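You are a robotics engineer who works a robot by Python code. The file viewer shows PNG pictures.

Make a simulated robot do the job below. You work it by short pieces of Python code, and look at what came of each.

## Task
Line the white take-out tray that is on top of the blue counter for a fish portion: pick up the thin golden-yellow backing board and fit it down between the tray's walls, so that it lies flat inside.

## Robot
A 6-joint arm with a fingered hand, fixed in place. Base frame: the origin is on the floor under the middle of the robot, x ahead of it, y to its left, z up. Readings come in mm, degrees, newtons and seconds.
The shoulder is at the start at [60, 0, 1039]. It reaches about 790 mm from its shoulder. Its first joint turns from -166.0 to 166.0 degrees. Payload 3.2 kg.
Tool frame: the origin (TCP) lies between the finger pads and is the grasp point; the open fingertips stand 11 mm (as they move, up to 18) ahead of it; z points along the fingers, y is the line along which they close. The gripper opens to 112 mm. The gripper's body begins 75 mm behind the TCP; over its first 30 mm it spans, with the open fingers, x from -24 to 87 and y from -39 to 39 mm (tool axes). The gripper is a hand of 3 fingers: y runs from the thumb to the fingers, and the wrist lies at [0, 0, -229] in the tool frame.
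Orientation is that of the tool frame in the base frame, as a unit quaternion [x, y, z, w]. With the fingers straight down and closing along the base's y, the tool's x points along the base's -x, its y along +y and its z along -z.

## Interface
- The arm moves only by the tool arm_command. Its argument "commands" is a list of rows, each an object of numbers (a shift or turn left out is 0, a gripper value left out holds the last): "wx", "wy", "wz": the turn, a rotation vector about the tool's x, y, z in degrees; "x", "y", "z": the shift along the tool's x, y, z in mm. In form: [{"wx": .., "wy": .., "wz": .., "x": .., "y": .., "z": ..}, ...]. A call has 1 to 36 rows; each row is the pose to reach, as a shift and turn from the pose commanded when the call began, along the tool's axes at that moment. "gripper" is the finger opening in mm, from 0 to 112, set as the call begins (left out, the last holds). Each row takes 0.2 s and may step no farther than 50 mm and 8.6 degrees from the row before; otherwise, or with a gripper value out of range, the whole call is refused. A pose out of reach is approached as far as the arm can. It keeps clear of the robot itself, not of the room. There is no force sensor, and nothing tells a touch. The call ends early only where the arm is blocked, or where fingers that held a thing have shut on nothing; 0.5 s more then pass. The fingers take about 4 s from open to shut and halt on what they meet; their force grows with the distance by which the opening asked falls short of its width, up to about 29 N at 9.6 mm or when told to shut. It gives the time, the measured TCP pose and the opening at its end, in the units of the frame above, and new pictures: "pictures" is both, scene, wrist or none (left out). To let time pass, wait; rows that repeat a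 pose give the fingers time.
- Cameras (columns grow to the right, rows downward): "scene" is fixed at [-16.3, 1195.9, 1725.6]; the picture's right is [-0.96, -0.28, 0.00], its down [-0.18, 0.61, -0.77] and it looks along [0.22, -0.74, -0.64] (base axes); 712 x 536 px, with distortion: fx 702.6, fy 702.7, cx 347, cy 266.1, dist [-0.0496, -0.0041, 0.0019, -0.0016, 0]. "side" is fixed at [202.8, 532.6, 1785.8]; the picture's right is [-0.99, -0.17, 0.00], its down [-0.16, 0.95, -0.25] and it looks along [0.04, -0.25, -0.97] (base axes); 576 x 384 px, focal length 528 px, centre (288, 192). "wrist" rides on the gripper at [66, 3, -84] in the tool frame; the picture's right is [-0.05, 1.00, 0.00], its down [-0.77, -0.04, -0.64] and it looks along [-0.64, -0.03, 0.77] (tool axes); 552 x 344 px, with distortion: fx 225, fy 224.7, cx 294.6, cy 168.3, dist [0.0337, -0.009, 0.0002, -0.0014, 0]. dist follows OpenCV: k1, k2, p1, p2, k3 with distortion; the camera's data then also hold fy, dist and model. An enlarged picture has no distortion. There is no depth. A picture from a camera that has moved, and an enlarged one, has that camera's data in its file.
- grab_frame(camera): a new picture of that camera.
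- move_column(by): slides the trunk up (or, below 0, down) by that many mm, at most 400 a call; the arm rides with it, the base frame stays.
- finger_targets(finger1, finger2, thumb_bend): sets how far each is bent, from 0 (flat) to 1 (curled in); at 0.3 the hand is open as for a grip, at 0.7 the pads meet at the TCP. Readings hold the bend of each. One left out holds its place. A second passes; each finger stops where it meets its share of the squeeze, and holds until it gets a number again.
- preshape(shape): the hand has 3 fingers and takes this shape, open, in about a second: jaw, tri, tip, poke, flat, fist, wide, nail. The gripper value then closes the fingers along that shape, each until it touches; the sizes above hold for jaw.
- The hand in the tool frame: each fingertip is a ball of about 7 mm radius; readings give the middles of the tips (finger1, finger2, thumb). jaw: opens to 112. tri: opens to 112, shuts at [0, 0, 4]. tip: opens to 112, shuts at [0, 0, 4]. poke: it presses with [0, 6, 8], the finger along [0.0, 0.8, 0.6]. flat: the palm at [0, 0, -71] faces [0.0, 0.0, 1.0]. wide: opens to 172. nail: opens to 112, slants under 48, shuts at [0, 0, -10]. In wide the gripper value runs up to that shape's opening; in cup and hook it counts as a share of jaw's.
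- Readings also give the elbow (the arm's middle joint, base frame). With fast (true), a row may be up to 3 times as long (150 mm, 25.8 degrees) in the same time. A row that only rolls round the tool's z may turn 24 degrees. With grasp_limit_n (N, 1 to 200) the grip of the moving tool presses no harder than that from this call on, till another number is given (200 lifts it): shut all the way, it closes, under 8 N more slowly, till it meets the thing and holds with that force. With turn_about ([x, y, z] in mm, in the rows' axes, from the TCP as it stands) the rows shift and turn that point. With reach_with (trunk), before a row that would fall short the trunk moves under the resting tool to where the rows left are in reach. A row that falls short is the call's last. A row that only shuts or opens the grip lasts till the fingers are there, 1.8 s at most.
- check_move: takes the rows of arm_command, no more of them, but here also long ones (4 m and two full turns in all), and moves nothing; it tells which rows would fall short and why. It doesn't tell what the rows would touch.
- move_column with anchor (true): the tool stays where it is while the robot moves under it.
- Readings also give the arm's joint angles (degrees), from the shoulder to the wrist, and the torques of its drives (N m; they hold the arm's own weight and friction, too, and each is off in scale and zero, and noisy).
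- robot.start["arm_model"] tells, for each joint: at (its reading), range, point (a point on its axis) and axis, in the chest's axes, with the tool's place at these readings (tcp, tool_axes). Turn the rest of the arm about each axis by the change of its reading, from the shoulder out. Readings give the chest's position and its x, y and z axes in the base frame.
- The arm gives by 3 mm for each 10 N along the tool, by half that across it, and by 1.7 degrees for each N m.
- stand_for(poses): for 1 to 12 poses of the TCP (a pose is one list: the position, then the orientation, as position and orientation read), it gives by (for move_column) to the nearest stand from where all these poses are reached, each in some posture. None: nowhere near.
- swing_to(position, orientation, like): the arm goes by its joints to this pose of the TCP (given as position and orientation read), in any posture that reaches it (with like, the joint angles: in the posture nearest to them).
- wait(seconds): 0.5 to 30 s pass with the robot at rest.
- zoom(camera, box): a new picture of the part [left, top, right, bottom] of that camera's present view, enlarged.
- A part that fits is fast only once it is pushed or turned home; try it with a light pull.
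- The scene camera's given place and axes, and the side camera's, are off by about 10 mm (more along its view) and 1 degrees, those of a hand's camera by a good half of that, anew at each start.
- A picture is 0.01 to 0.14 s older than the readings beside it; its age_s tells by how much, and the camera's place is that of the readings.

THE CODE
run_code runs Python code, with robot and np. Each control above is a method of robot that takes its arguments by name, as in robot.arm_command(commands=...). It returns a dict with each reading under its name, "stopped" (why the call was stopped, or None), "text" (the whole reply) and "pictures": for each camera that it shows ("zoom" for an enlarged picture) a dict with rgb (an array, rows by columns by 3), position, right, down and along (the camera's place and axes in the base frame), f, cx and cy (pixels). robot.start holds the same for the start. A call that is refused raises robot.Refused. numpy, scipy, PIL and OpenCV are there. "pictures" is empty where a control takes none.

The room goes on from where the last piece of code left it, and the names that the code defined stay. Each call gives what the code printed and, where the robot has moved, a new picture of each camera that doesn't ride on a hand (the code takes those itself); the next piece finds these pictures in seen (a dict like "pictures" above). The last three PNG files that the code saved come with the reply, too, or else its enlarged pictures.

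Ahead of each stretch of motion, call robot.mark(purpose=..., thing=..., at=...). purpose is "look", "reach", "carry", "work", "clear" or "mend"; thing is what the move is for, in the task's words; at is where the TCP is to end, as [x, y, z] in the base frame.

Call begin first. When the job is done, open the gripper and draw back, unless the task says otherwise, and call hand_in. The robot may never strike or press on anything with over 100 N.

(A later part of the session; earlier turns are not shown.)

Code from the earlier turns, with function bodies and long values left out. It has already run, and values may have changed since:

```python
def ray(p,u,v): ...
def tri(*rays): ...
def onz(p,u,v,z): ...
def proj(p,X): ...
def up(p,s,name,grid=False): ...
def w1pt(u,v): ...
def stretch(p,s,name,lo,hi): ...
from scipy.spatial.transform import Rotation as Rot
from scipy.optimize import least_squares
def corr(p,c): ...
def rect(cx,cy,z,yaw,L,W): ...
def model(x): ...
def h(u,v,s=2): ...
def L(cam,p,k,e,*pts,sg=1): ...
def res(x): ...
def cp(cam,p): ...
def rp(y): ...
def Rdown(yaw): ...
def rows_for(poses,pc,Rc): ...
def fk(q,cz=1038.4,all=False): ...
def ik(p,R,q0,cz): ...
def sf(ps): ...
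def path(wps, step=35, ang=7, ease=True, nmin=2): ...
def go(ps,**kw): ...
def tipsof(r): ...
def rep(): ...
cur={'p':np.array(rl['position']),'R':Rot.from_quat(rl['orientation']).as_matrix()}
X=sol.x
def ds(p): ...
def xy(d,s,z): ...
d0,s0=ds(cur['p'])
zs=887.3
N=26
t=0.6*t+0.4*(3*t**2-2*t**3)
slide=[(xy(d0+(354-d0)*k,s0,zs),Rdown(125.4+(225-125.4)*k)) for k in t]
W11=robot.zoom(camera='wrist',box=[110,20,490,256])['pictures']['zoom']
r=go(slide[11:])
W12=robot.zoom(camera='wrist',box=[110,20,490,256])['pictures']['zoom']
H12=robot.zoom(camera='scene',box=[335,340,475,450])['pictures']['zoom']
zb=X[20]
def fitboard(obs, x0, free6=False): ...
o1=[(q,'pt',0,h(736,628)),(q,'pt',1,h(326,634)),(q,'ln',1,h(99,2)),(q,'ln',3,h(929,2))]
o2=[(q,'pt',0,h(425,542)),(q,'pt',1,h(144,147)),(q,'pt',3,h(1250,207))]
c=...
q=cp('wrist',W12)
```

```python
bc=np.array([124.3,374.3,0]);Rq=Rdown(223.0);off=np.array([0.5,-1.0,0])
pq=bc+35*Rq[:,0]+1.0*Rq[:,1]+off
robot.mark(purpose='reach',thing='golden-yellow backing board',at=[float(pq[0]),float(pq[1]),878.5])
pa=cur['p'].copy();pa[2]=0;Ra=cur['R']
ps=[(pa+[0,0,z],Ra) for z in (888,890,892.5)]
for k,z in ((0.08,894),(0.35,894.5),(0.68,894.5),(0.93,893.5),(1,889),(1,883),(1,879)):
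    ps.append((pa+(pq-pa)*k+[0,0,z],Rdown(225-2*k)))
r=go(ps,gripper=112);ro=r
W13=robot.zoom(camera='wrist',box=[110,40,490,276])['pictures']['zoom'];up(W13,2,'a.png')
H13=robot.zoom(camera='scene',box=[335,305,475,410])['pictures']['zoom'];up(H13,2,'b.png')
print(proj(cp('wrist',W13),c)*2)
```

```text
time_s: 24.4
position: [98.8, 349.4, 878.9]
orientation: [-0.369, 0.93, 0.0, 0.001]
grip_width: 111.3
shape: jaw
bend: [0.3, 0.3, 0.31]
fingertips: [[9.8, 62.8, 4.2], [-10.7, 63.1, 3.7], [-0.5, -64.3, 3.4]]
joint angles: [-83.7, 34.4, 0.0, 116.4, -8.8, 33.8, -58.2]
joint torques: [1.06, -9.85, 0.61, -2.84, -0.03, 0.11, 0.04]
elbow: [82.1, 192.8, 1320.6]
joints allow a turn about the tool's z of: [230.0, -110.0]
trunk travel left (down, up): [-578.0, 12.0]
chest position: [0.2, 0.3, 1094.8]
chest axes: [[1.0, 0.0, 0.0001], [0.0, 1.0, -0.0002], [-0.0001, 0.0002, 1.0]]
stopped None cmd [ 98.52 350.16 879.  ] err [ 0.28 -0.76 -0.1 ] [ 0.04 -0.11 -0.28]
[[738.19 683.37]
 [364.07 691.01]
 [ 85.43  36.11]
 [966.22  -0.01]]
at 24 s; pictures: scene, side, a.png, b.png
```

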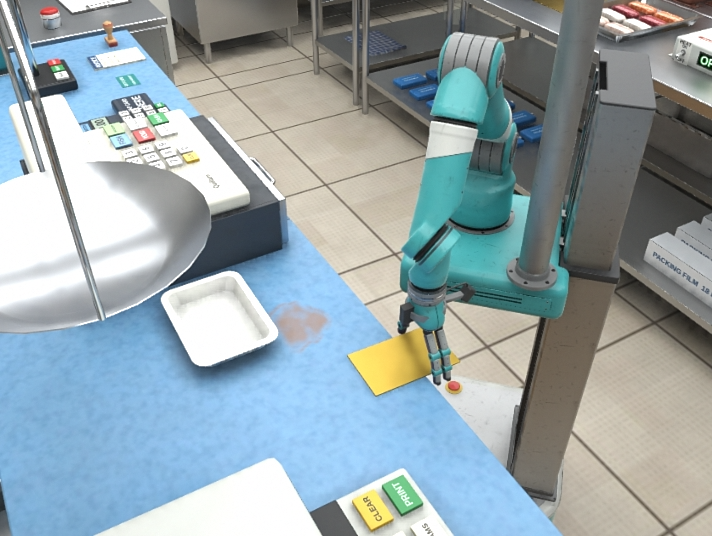

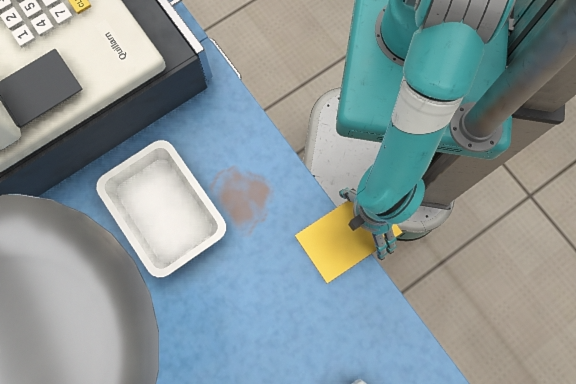

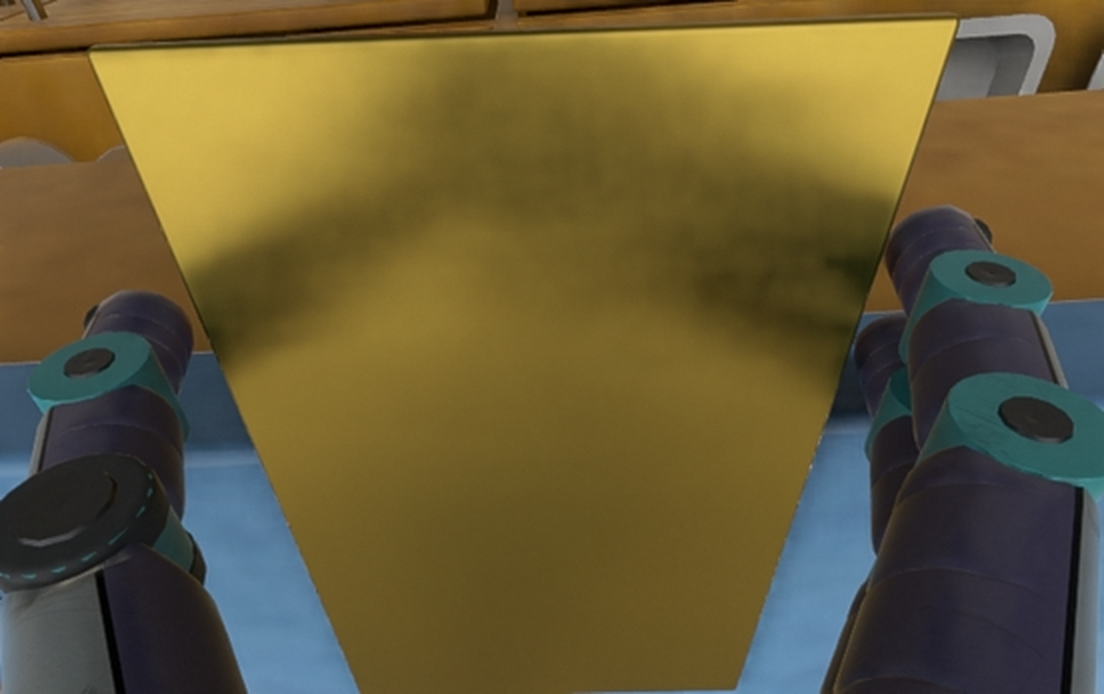

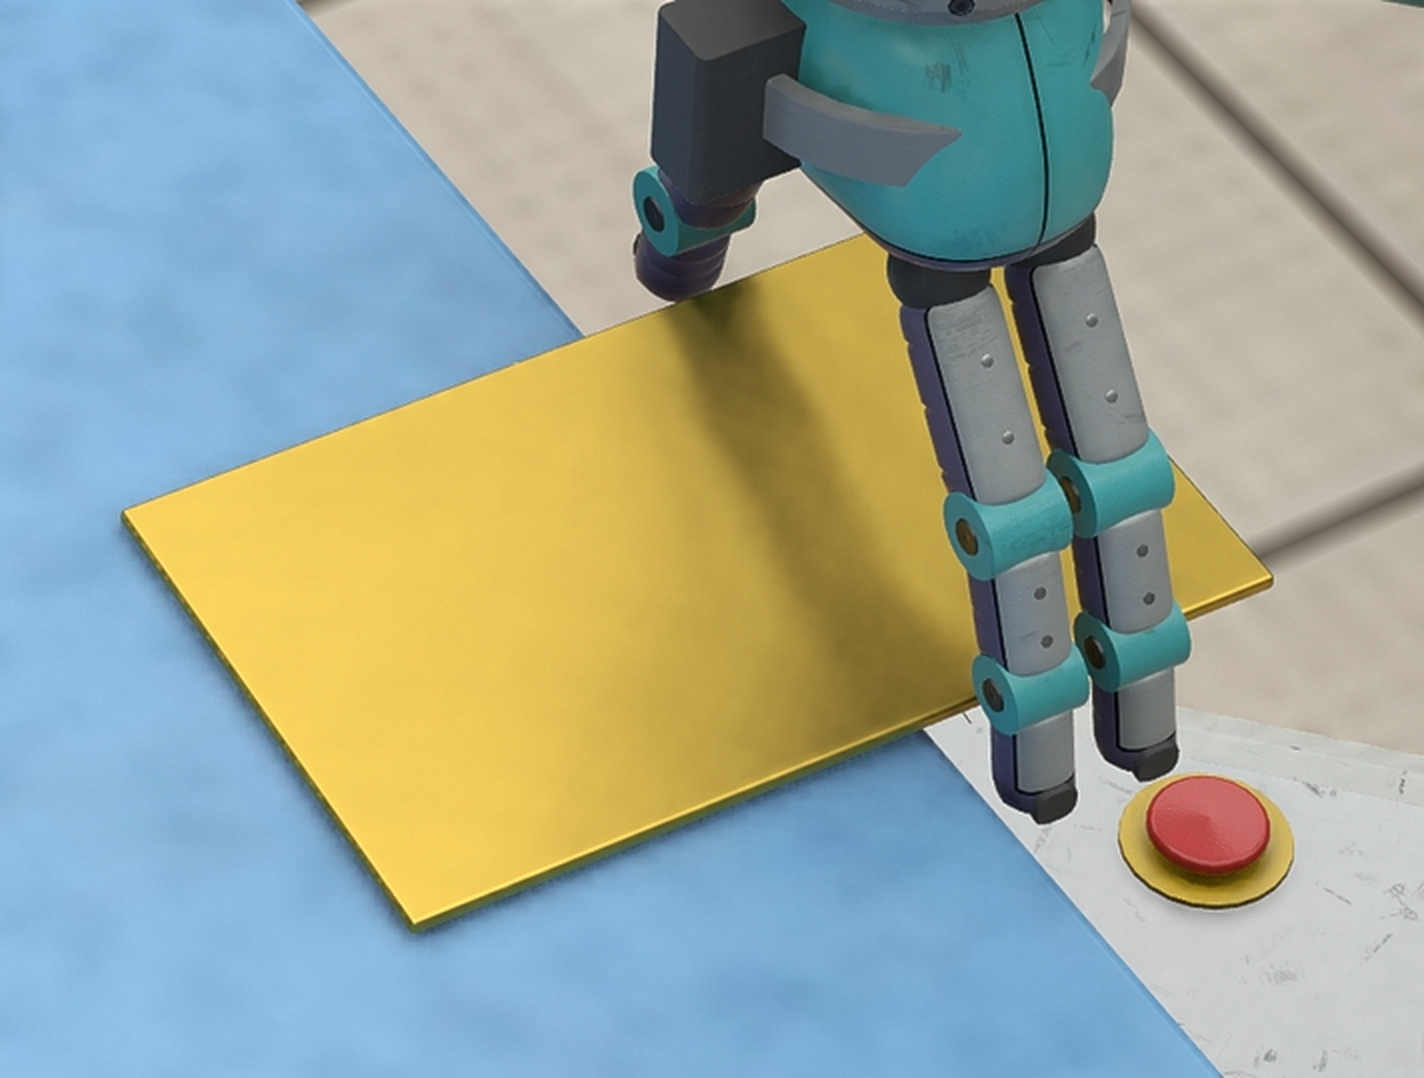

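```python
def intool(r,c): return (c-np.array(r['position']))@Rot.from_quat(r['orientation']).as_matrix()
q=cp('wrist',W13);o1=[(q,'pt',0,h(737,689)),(q,'pt',2,h(89,51)),(q,'ln',1,h(356,688)),(q,'pt',3,h(959,18))]
y,e,c=fitboard(o1,[125,377,zb,45,0,0],True);print(y,e);ct=intool(ro,c);print(ct)
if -4<ct[2:,2].mean()<1.0:
    r=go([(cur['p']+[0,0,-0.7],Rq),(cur['p']+[0,0,-1],Rq),(cur['p']+[0,0,-1],Rq)],gripper=86,grasp_limit_n=10);rc=r
    W14=robot.zoom(camera='wrist',box=[100,40,500,290])['pictures']['zoom'];up(W14,2,'a.png')
    H14=robot.zoom(camera='scene',box=[335,305,475,410])['pictures']['zoom'];up(H14,2,'b.png')
```

```text
[125.59 374.67 880.76  42.58  -0.45  -0.91] 0.4887012294111628
[[-117.15   48.64   -1.52]
 [-115.93  -50.54   -3.02]
 [  43.49  -48.59   -2.06]
 [  42.27   50.6    -0.56]]
time_s: 25.7
position: [98.5, 350.7, 879.5]
orientation: [-0.369, 0.929, -0.001, 0.001]
grip_width: 98.6
shape: jaw
bend: [0.36, 0.36, 0.35]
fingertips: [[10.3, 54.1, 5.4], [-9.6, 54.1, 4.9], [-0.1, -54.6, 5.0]]
joint angles: [-83.7, 34.6, 0.0, 116.4, -8.8, 33.6, -58.0]
joint torques: [0.57, -9.54, 0.57, -2.82, -0.12, 0.19, 0.11]
elbow: [83.6, 195.5, 1317.7]
joints allow a turn about the tool's z of: [230.0, -110.0]
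trunk travel left (down, up): [-578.0, 12.0]
chest position: [0.2, 0.3, 1094.8]
chest axes: [[1.0, 0.0, 0.0001], [0.0, 1.0, -0.0001], [-0.0001, 0.0001, 1.0]]
stopped None cmd [ 98.52 350.16 878.  ] err [-0.02  0.54  1.5 ] [ 0.15 -0.06 -0.33]
at 26 s; pictures: scene, side, a.png, b.png
```

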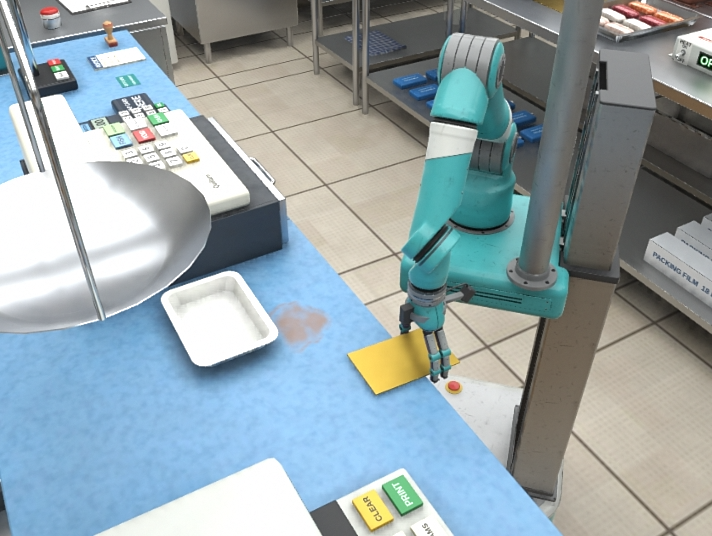

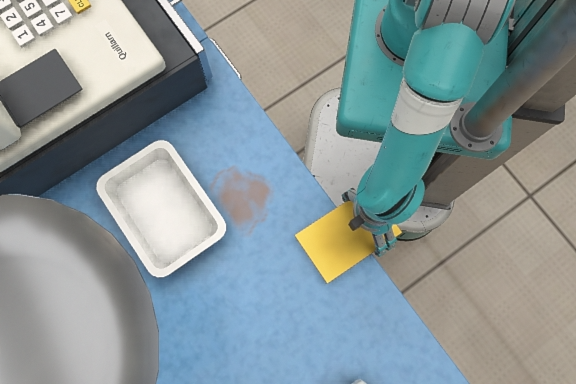

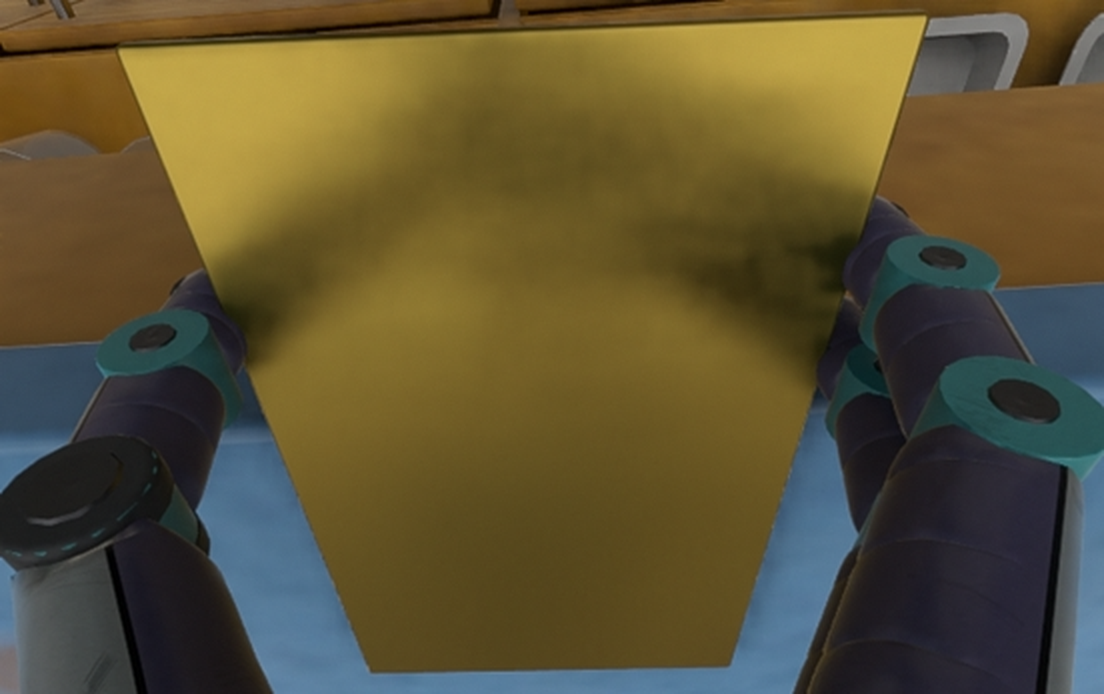

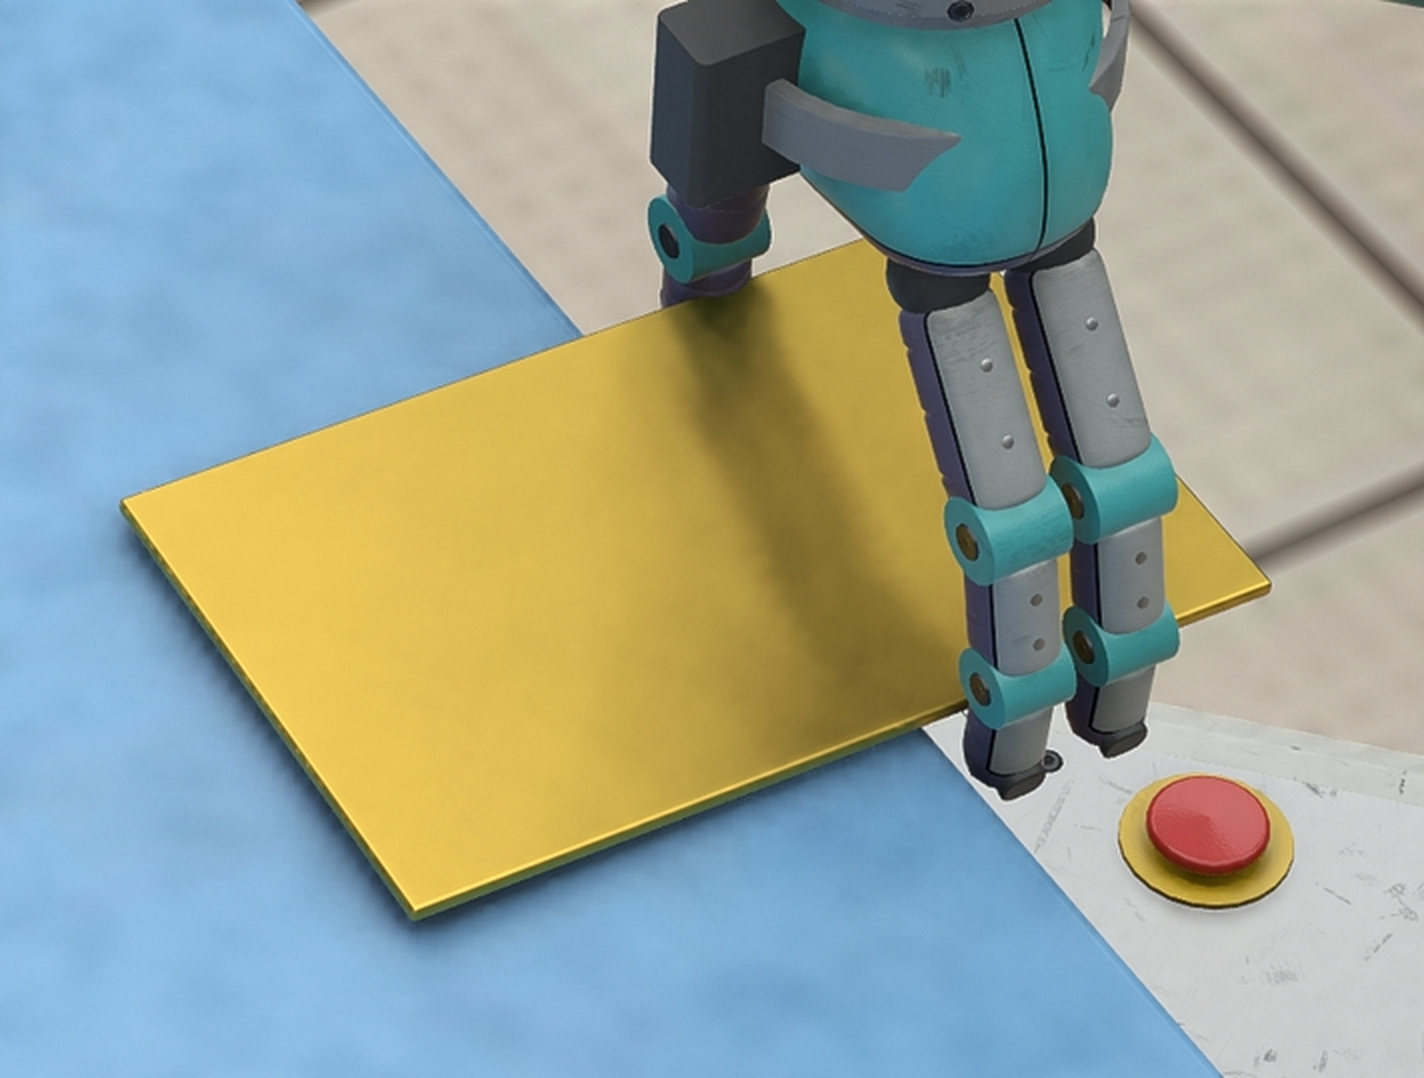

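```python
robot.mark(purpose='carry',thing='golden-yellow backing board',at=[428,408,915])
dq,sq=ds(cur['p'])
ps=[(xy(dq,sq,881),Rq),(xy(dq,sq,887),Rq),(xy(dq,sq,895),Rq),(xy(dq+2,sq,904),Rq),(xy(dq+9,sq-3,913),Rdown(221)),(xy(dq+19,sq-9,920),Rdown(217))]
r=go(ps);rl2=r
W15=robot.zoom(camera='wrist',box=[100,40,500,290])['pictures']['zoom'];up(W15,2,'a.png')
```

```text
time_s: 27.3
position: [118.7, 357.1, 919.9]
orientation: [-0.319, 0.948, 0.001, -0.001]
grip_width: 97.9
shape: jaw
bend: [0.36, 0.36, 0.36]
fingertips: [[10.3, 54.1, 5.4], [-9.6, 54.1, 4.9], [0.1, -54.6, 4.7]]
joint angles: [-80.5, 29.5, 0.0, 112.8, -11.0, 43.8, -58.4]
joint torques: [0.27, -9.15, 0.62, -3.36, -0.14, 0.06, 0.11]
elbow: [90.2, 173.4, 1332.8]
joints allow a turn about the tool's z of: [230.0, -110.0]
trunk travel left (down, up): [-578.0, 12.0]
chest position: [0.2, 0.3, 1094.7]
chest axes: [[1.0, 0.0, 0.0001], [0.0, 1.0, -0.0001], [-0.0001, 0.0001, 1.0]]
stopped None cmd [118.32 357.23 920.  ] err [ 0.38 -0.13 -0.1 ] [-0.14  0.07 -0.2 ]
at 27 s; pictures: scene, side, a.png
```

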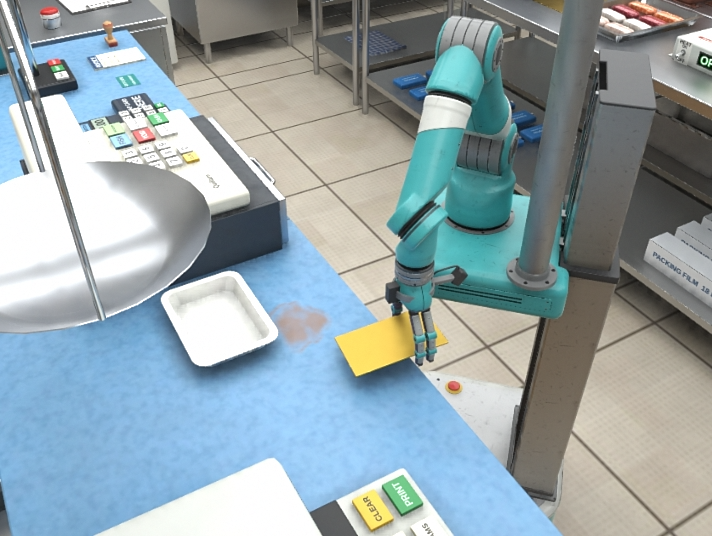

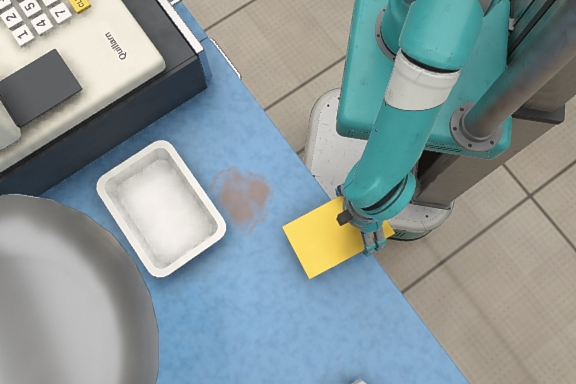

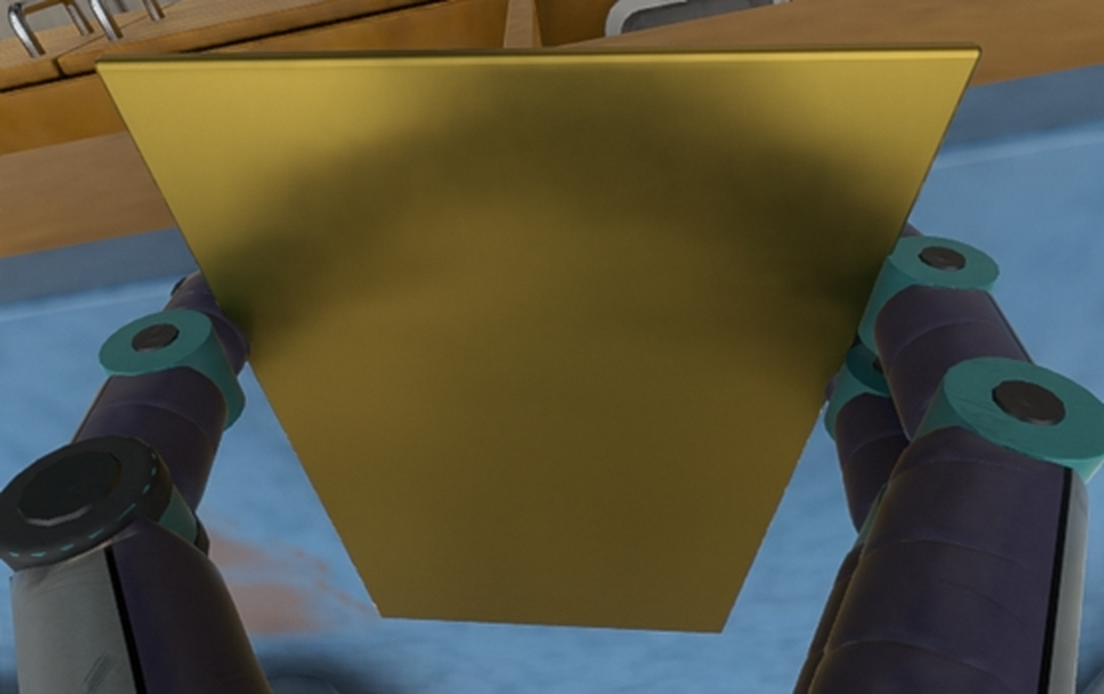

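```python
q=cp('wrist',W15);o1=[(q,'pt',0,h(722,632)),(q,'pt',1,h(381,616)),(q,'pt',2,h(96,65)),(q,'pt',3,h(981,54))]
y,e,c=fitboard(o1,[150,380,915,37,0,0],True);print(y,e);ct=intool(rl2,c);print(ct)
q=cp('wrist',W14);o1=[(q,'pt',0,h(731,665)),(q,'pt',1,h(370,673)),(q,'pt',2,h(117,48)),(q,'pt',3,h(928,15))]
y0,e,c0=fitboard(o1,[150,380,915,37,0,0],True);print(y0,e);print(intool(rc,c0))
H15=robot.zoom(camera='scene',box=[325,285,465,390])['pictures']['zoom'];up(H15,2,'b.png')
print(proj(cp('scene',H15),c)*2)
zz=robot.zoom(camera='wrist',box=[100,40,500,290]);W16=zz['pictures']['zoom'];up(W16,2,'a.png');print(zz['text'])
```

```text
[147.8  378.38 921.07  36.81   6.11   4.13] 0.6908585727518357
[[-116.03   48.28    3.74]
 [-114.61  -50.68   10.59]
 [  43.94  -49.56   -6.17]
 [  42.52   49.39  -13.03]]
[125.55 373.87 880.36  43.    -2.07  -0.14] 0.7673343825978804
[[-115.54   47.43   -3.61]
 [-114.96  -51.77   -3.59]
 [  44.38  -50.84    1.99]
 [  43.8    48.36    1.96]]
[[ 308.79  936.4 ]
 [  92.51  542.78]
 [ 976.35  227.45]
 [1247.07  588.  ]]
1.40 times; it has an f, cx and cy of its own
at 27 s; pictures: b.png, a.png
```

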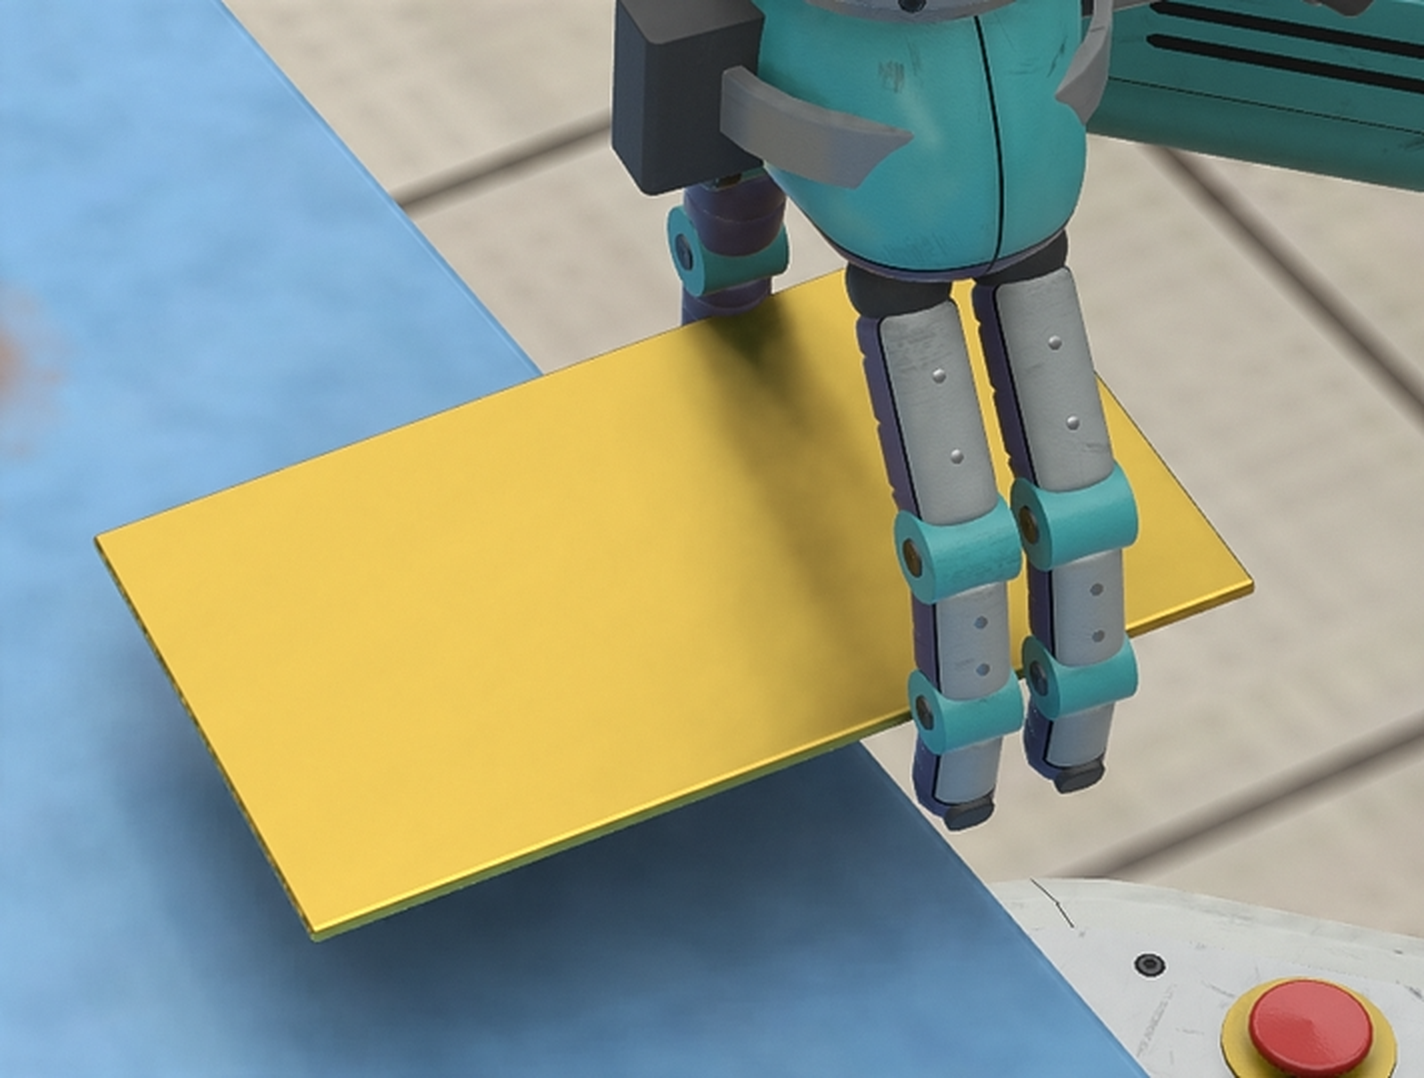

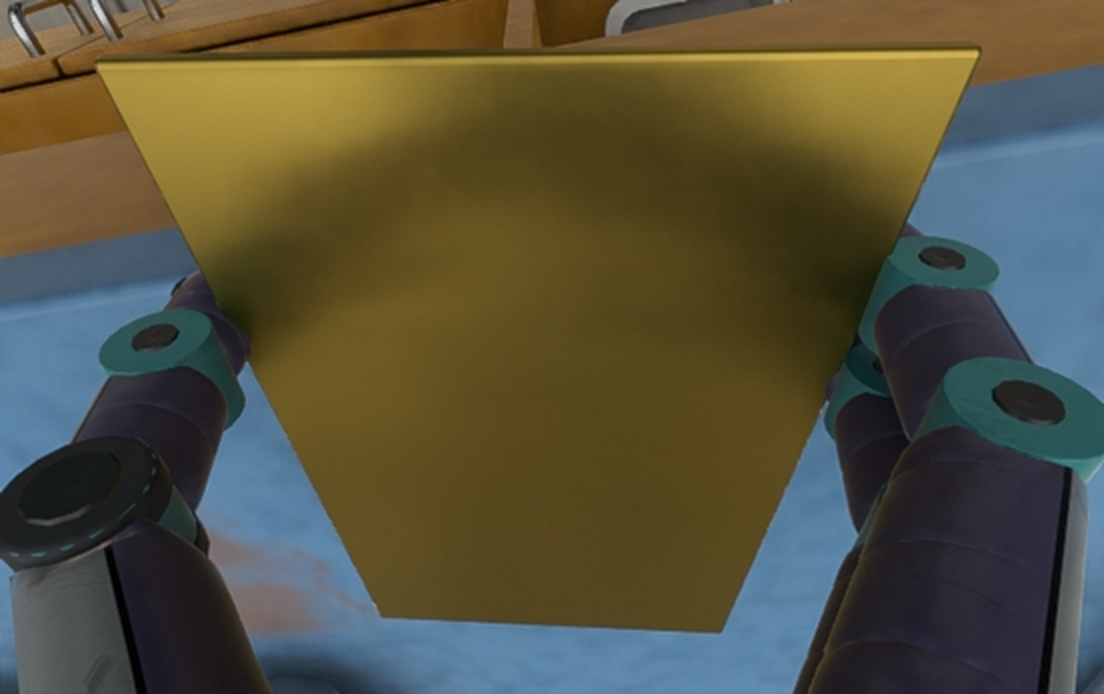

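```python
def frame(c):
    u=(c[0]+c[1]-c[2]-c[3]);u/=np.linalg.norm(u);v=(c[0]+c[3]-c[1]-c[2]);v-=u*(u@v);v/=np.linalg.norm(v);n=np.cross(u,v)
    return np.stack([u,v,n],1),(c[0]+c[1])/2-3*n
def toolpose(ct,hgt,pitch,roll=0,gap=6,lat=0,dyaw=0):
    Fb,Eb=frame(ct);t=X[24:35]
    u=np.array([np.cos(np.radians(t[2])),np.sin(np.radians(t[2])),0]);v=np.array([-u[1],u[0],0])
    E=np.array([t[0],t[1],t[8]+hgt])+u*(t[9]/2-gap)+v*lat
    Rw=Rot.from_euler('ZYX',[t[2]+dyaw,pitch,roll],degrees=True).as_matrix()
    Rt=Rw@Fb.T;return E-Rt@Eb,Rt
ph,Rh=toolpose(ct,30,17,roll=1);pf,Rf=toolpose(ct,0,23,roll=1)
print(ph,ds(ph),pf,ds(pf));print(np.array(rl2['fingertips'])@Rf.T+pf)
from scipy.spatial.transform import Slerp
sl=Slerp([0,1],Rot.from_matrix([cur['R'],Rh]))
def mid(k,z): p=cur['p']+(ph-cur['p'])*k;p[2]=z;return (p,sl(k).as_matrix())
ps=path([mid(.25,952),mid(.65,962),(ph,Rh)],step=28,ang=7)
qq=np.array(rl2['joint angles'])
for p,R in ps:
    qq,e=ik(p,R,qq,1094.7);cw=ct@R.T+p;J=fk(qq,1094.7,True)[2]
    print(ds(p),round(p[2]),'low',round(cw[:,2].min()-3),qq.round(0),'pan',round(np.linalg.norm(J[5,:2]-[496.7,626.6])-172),round(J[5,2]))
print(robot.check_move(commands=rows_for(ps+[(pf,Rf)],cur['p'],cur['R']))['text'])
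```

```text
[428.86 406.51 944.23] [590.69 -15.8 ] [431.64 403.73 925.66] [590.69 -19.74]
[[460.47 450.73 921.03]
 [474.21 437.35 915.69]
 [392.89 365.02 923.7 ]]
[345.26 162.41] 926 low 911 [-79.  29.   0. 111. -11.  46. -58.] pan 281 1155
[356.81 154.02] 933 low 918 [-76.  29.  -0. 109. -11.  48. -58.] pan 266 1162
[370.6  144.01] 941 low 924 [-74.  29.   0. 107. -11.  52. -58.] pan 249 1170
[386.32 132.6 ] 948 low 929 [-71.  30.   0. 104. -12.  55. -57.] pan 230 1177
[403.65 120.01] 953 low 932 [-67.  31.   0. 100. -12.  58. -56.] pan 210 1181
[422.33 106.45] 956 low 933 [-64.  33.   0.  96. -12.  61. -55.] pan 189 1184
[441.94  92.21] 958 low 934 [-61.  36.   0.  91. -12.  65. -53.] pan 168 1186
[462.05  77.6 ] 960 low 934 [-58.  38.   0.  86. -12.  69. -51.] pan 148 1188
[482.19  62.98] 962 low 934 [-55.  41.   0.  80. -13.  73. -49.] pan 130 1189
[501.88  48.68] 962 low 933 [-53.  45.   0.  73. -14.  77. -47.] pan 114 1189
[520.76  34.98] 961 low 931 [-50.  49.   0.  66. -15.  81. -44.] pan 101 1187
[538.51  22.09] 958 low 927 [-48.  53.   0.  58. -16.  86. -42.] pan 90 1184
[554.76  10.29] 955 low 923 [-47.  57.   0.  50. -17.  91. -40.] pan 83 1180
[569.12  -0.14] 951 low 919 [-45.  62.   0.  41. -19.  97. -39.] pan 77 1176
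[581.22  -8.93] 947 low 915 [-44.  69.   0.  28. -22. 104. -39.] pan 74 1172
[590.69 -15.8 ] 944 low 911 [-43.  76.  -0.  14. -27. 114. -40.] pan 75 1168
would fall short: row 16, 17 (row 16: the arm is stretched; short by 6.0 mm and 1.0 degrees; no clear posture reaches the last pose from here; it does with the tool turned by [10.0, -10.0, -4.0] degrees about the base axes; with reach_with the robot looks for a place from which the rows are in reach)
fingertips at the last pose, as now bent (base frame): [[461.0, 450.0, 921.0], [474.0, 437.0, 915.0], [393.0, 365.0, 923.0]]
at 27 s; pictures: scene, side
```

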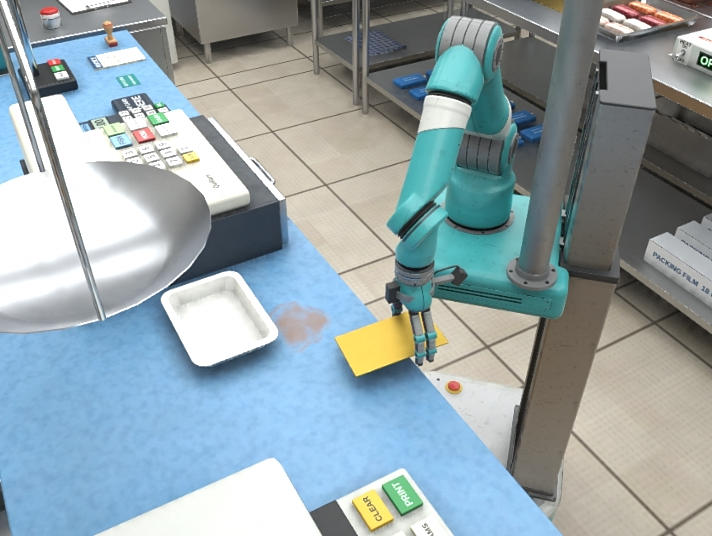

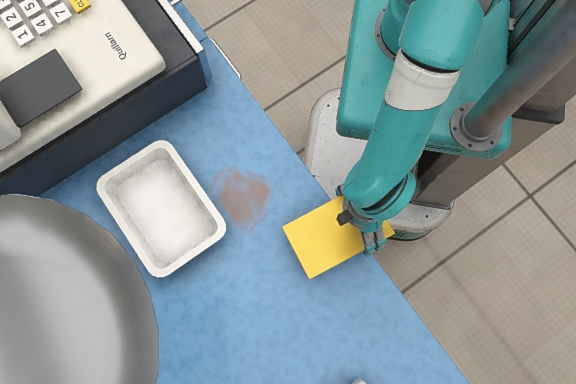

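```python
ph,Rh=toolpose(ct,33,15,roll=4);pf,Rf=toolpose(ct,3.3,20,roll=4)
print(ph,ds(ph),pf,ds(pf));print(np.array(rl2['fingertips'])@Rf.T+pf)
sl=Slerp([0,1],Rot.from_matrix([cur['R'],Rh]))
ps=path([mid(.25,950),mid(.65,960),(ph,Rh)],step=28,ang=7)
print([round((ct@R.T+p)[:,2].min()-3) for p,R in ps])
c=robot.check_move(commands=rows_for(ps+[(pf,Rf)],cur['p'],cur['R']))['text'];print(c)
if 'every row is in reach' in c:
    robot.mark(purpose='carry',thing='golden-yellow backing board',at=[float(v) for v in pf])
    r=go(ps);rv=r
    W17=robot.zoom(camera='wrist',box=[80,15,520,290])['pictures']['zoom'];up(W17,2,'a.png')
    H17=robot.zoom(camera='scene',box=[145,255,295,375])['pictures']['zoom'];up(H17,2,'b.png')
    S17=robot.zoom(camera='side',box=[85,135,235,290])['pictures']['zoom'];up(S17,2,'c.png')
```

```text
[428.2  407.32 943.35] [590.8  -14.76] [430.22 405.3  923.3 ] [590.8  -17.62]
[[460.21 451.72 920.66]
 [474.04 438.07 916.34]
 [390.97 367.33 918.66]]
[911, 917, 924, 929, 932, 933, 934, 934, 934, 933, 931, 928, 923, 919, 915, 912]
every row is in reach
fingertips at the last pose, as now bent (base frame): [[461.0, 451.0, 921.0], [474.0, 438.0, 916.0], [392.0, 368.0, 918.0]]
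time_s: 31.2
position: [428.0, 408.5, 942.5]
orientation: [0.377, 0.923, 0.032, -0.074]
grip_width: 95.8
shape: jaw
bend: [0.37, 0.37, 0.36]
fingertips: [[10.4, 52.3, 4.6], [-10.6, 53.1, 5.0], [-0.4, -55.2, 4.8]]
joint angles: [-44.0, 66.8, 0.0, 33.2, -19.8, 96.3, -32.4]
joint torques: [0.22, -15.12, 0.46, -4.58, 0.12, 0.14, 0.09]
elbow: [266.8, 198.8, 1177.4]
joints allow a turn about the tool's z of: [200.0, -140.0]
trunk travel left (down, up): [-578.0, 12.0]
chest position: [0.4, 0.3, 1094.8]
chest axes: [[1.0, 0.0, -0.0001], [0.0, 1.0, -0.0002], [0.0001, 0.0002, 1.0]]
stopped None cmd [428.2  407.32 943.35] err [-0.2   1.18 -0.85] [-0.08  0.28 -0.21]
at 31 s; pictures: scene, side, a.png, b.png, c.png
```

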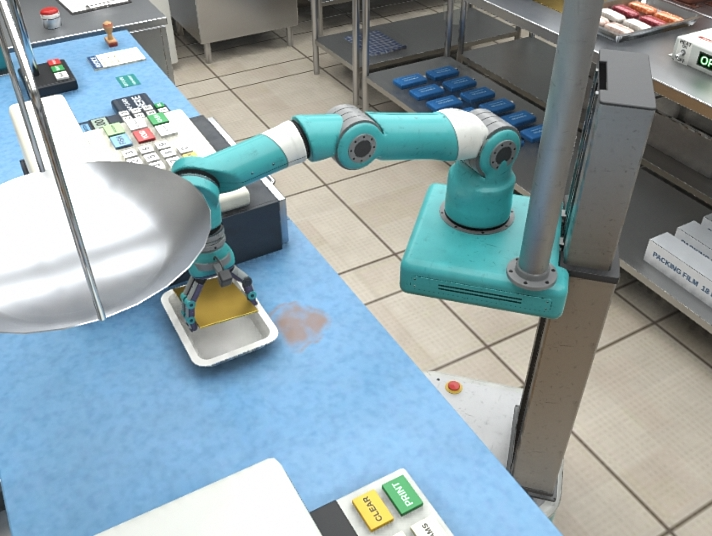

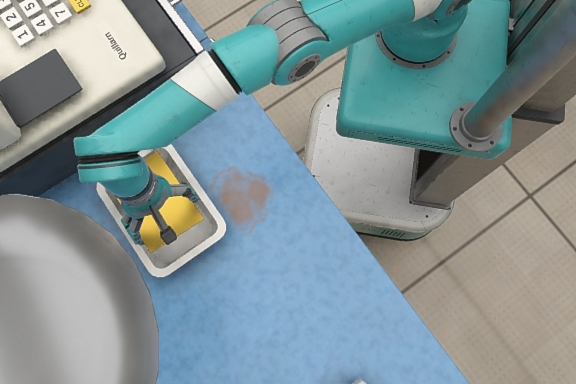

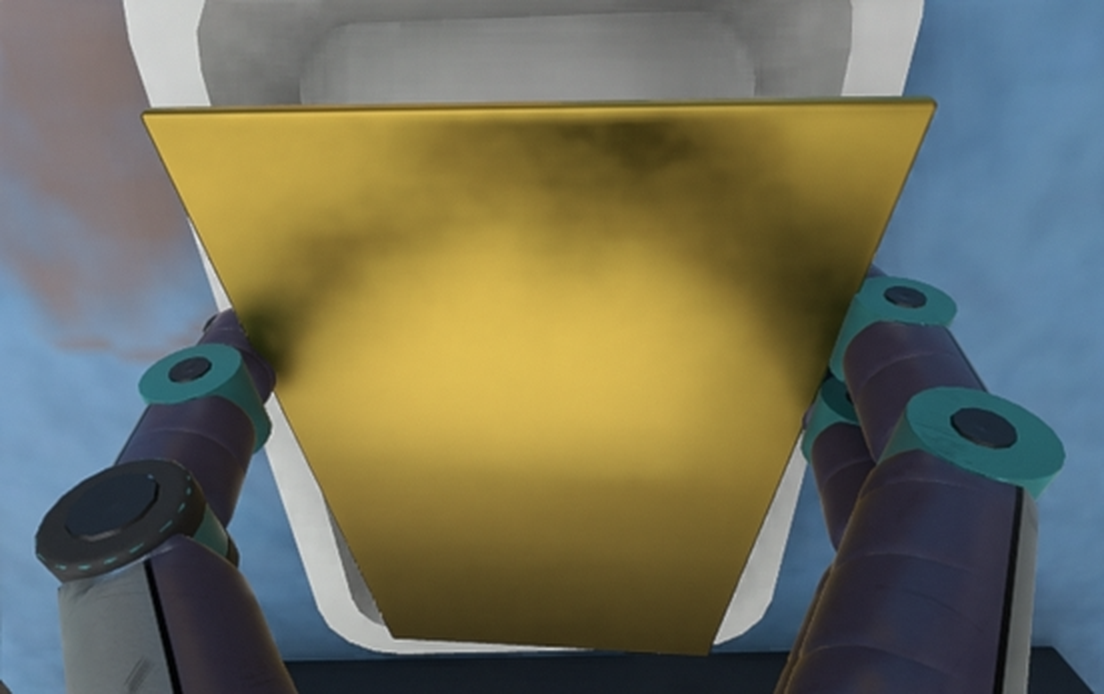

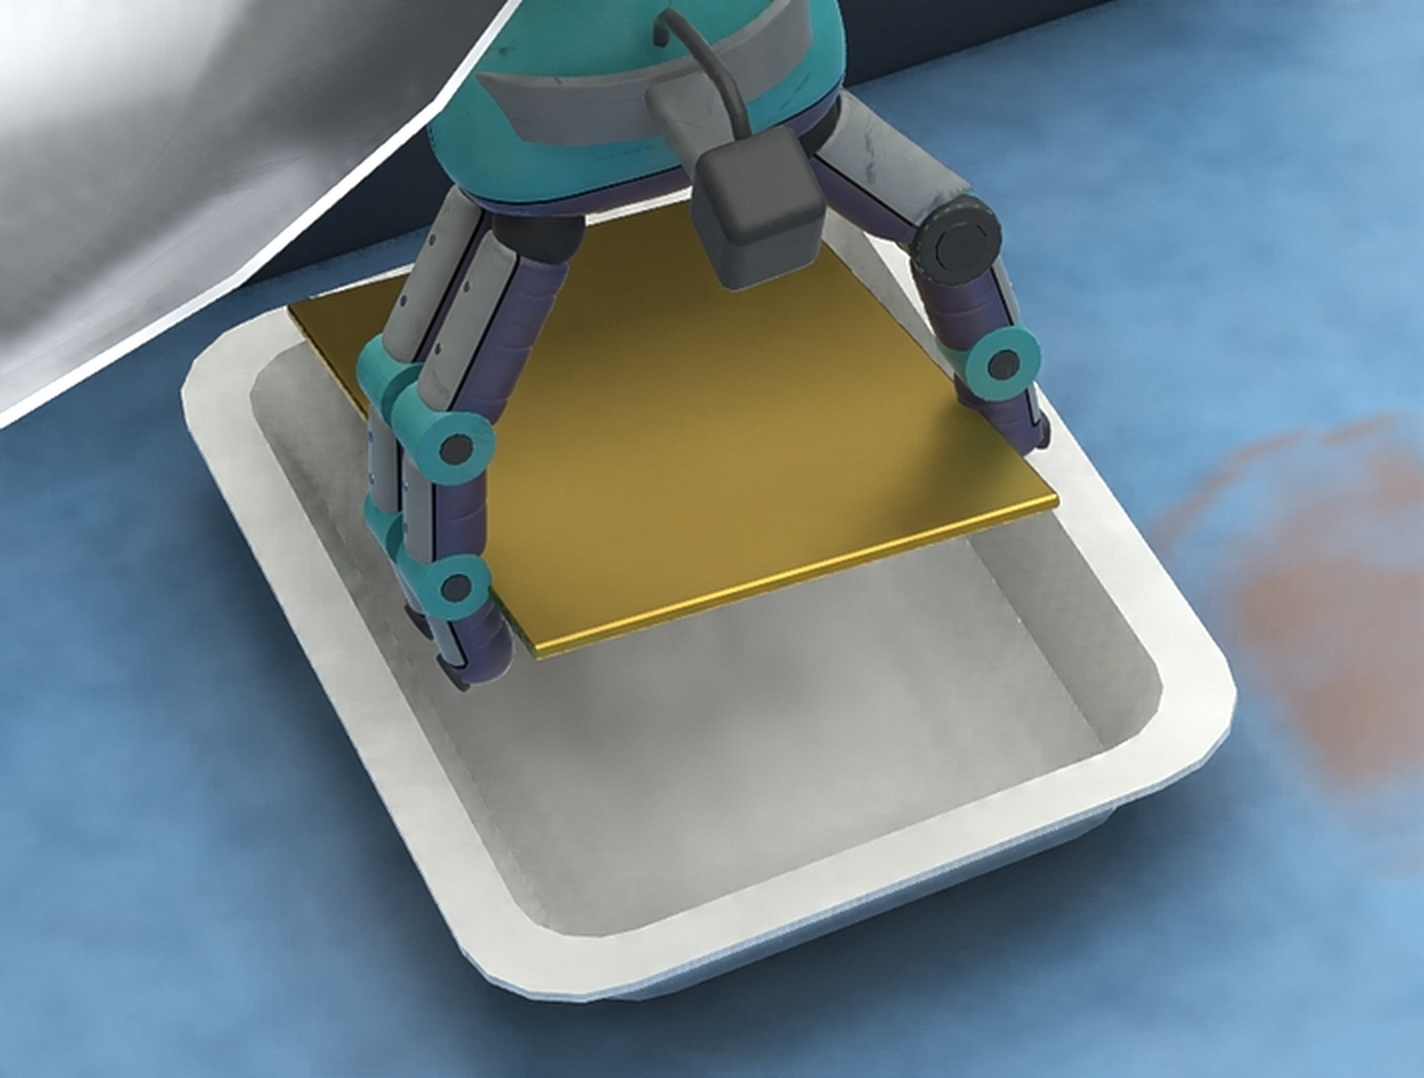

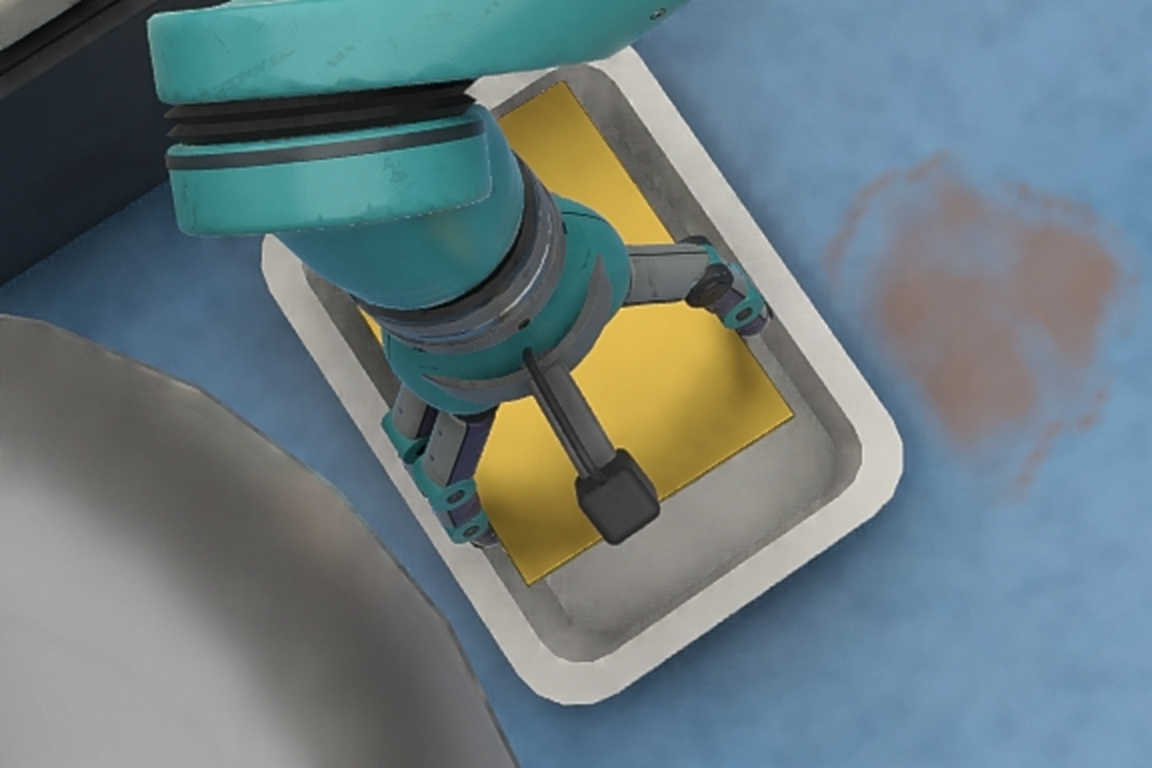

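```python
L('wrist',W17,'O',1,(130,48),(148,103),(318,610));L('wrist',W17,'O',3,(920,35),(905,92),(772,603));L('wrist',W17,'O',0,(420,652))
L('wrist',W17,'I',1,(204,85),(210,103),(352,595),sg=1.5);L('wrist',W17,'I',3,(848,62),(842,93),sg=1.5);L('wrist',W17,'F',2,(370,24),(690,11),sg=2)
Xold=X.copy();sol=least_squares(res,X,loss='soft_l1');X=sol.x;rep();print(sol.fun[-32:-18])
q=cp('wrist',W17);o1=[(q,'pt',0,h(709,656)),(q,'pt',1,h(393,638)),(q,'pt',2,h(141,116)),(q,'pt',3,h(937,104))]
q=cp('scene',H17);o2=[(q,'pt',0,h(286,306)),(q,'pt',2,h(1059,497)),(q,'pt',3,h(536,651))]
q=cp('side',S17);o3=[(q,'pt',1,h(564,80)),(q,'pt',2,h(795,415)),(q,'pt',3,h(529,587))]
def intray(P):
    t=X[24:35];Rw=Rot.from_euler('Z',t[2],degrees=True).as_matrix();return (P-np.array([t[0],t[1],t[8]]))@Rw
for o in (o1,o2+o3,o1+o2+o3):
    y,e,c=fitboard(o,[452,384,935,-45,15,4],True);print(y,e);print(intray(c))
ct2=intool(rv,c);print(ct2)
print(intray(onz(cp('wrist',W17),*h(300,75),X[32])),intray(onz(cp('wrist',W17),*h(312,40),X[32])),intray(onz(cp('wrist',W17),*h(345,25),X[32])))
```

```text
[[  8.29 -13.13  10.03   0.71  -0.15   0.64]
 [  1.42   9.08  -4.68  -0.47  -0.21   0.1 ]
 [  0.15   2.64   2.94  -0.08   0.45  -0.19]]
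[256.11 509.6  881.34 -54.27 159.14  98.79] [0.46 0.61 1.   0.11 0.52 0.35]
[450.81 385.23 -44.84 908.69 211.48 150.24 186.54 125.81 883.57 169.49 107.89] [0.65 0.66 0.11 1.04 0.6  0.39 0.59 0.44 1.28 1.31 0.85]
0.5658144665136674 2.2290003852897957
[ 0.14 -0.1  -0.37 -0.26 -0.19 -0.25  2.23 -0.08  0.18  0.29  0.38  0.2  -0.24 -0.51]
[455.03 381.89 939.71 -44.54  12.85   4.47] 0.4564857855533546
[[ 83.51  50.27  42.2 ]
 [ 82.33 -48.24  34.7 ]
 [-72.83 -49.07  70.08]
 [-71.64  49.43  77.58]]
[455.22 382.06 940.75 -44.41  12.58   4.17] 1.2200905718068498
[[ 83.42  50.72  43.35]
 [ 82.61 -47.82  36.34]
 [-72.71 -49.    71.01]
 [-71.89  49.54  78.03]]
[455.2  381.88 940.07 -44.47  12.74   4.38] 1.8258637466037726
[[ 83.6   50.47  42.64]
 [ 82.57 -48.04  35.28]
 [-72.65 -49.05  70.37]
 [-71.62  49.47  77.73]]
[[-117.65   49.21   -2.47]
 [-117.1   -49.32    4.74]
 [  41.74  -49.14   -4.96]
 [  41.19   49.39  -12.17]]
[-75.41 -52.84   0.  ] [-82.27 -48.42   0.  ] [-84.91 -40.34   0.  ]
at 31 s; pictures: none, as the robot has not moved
```

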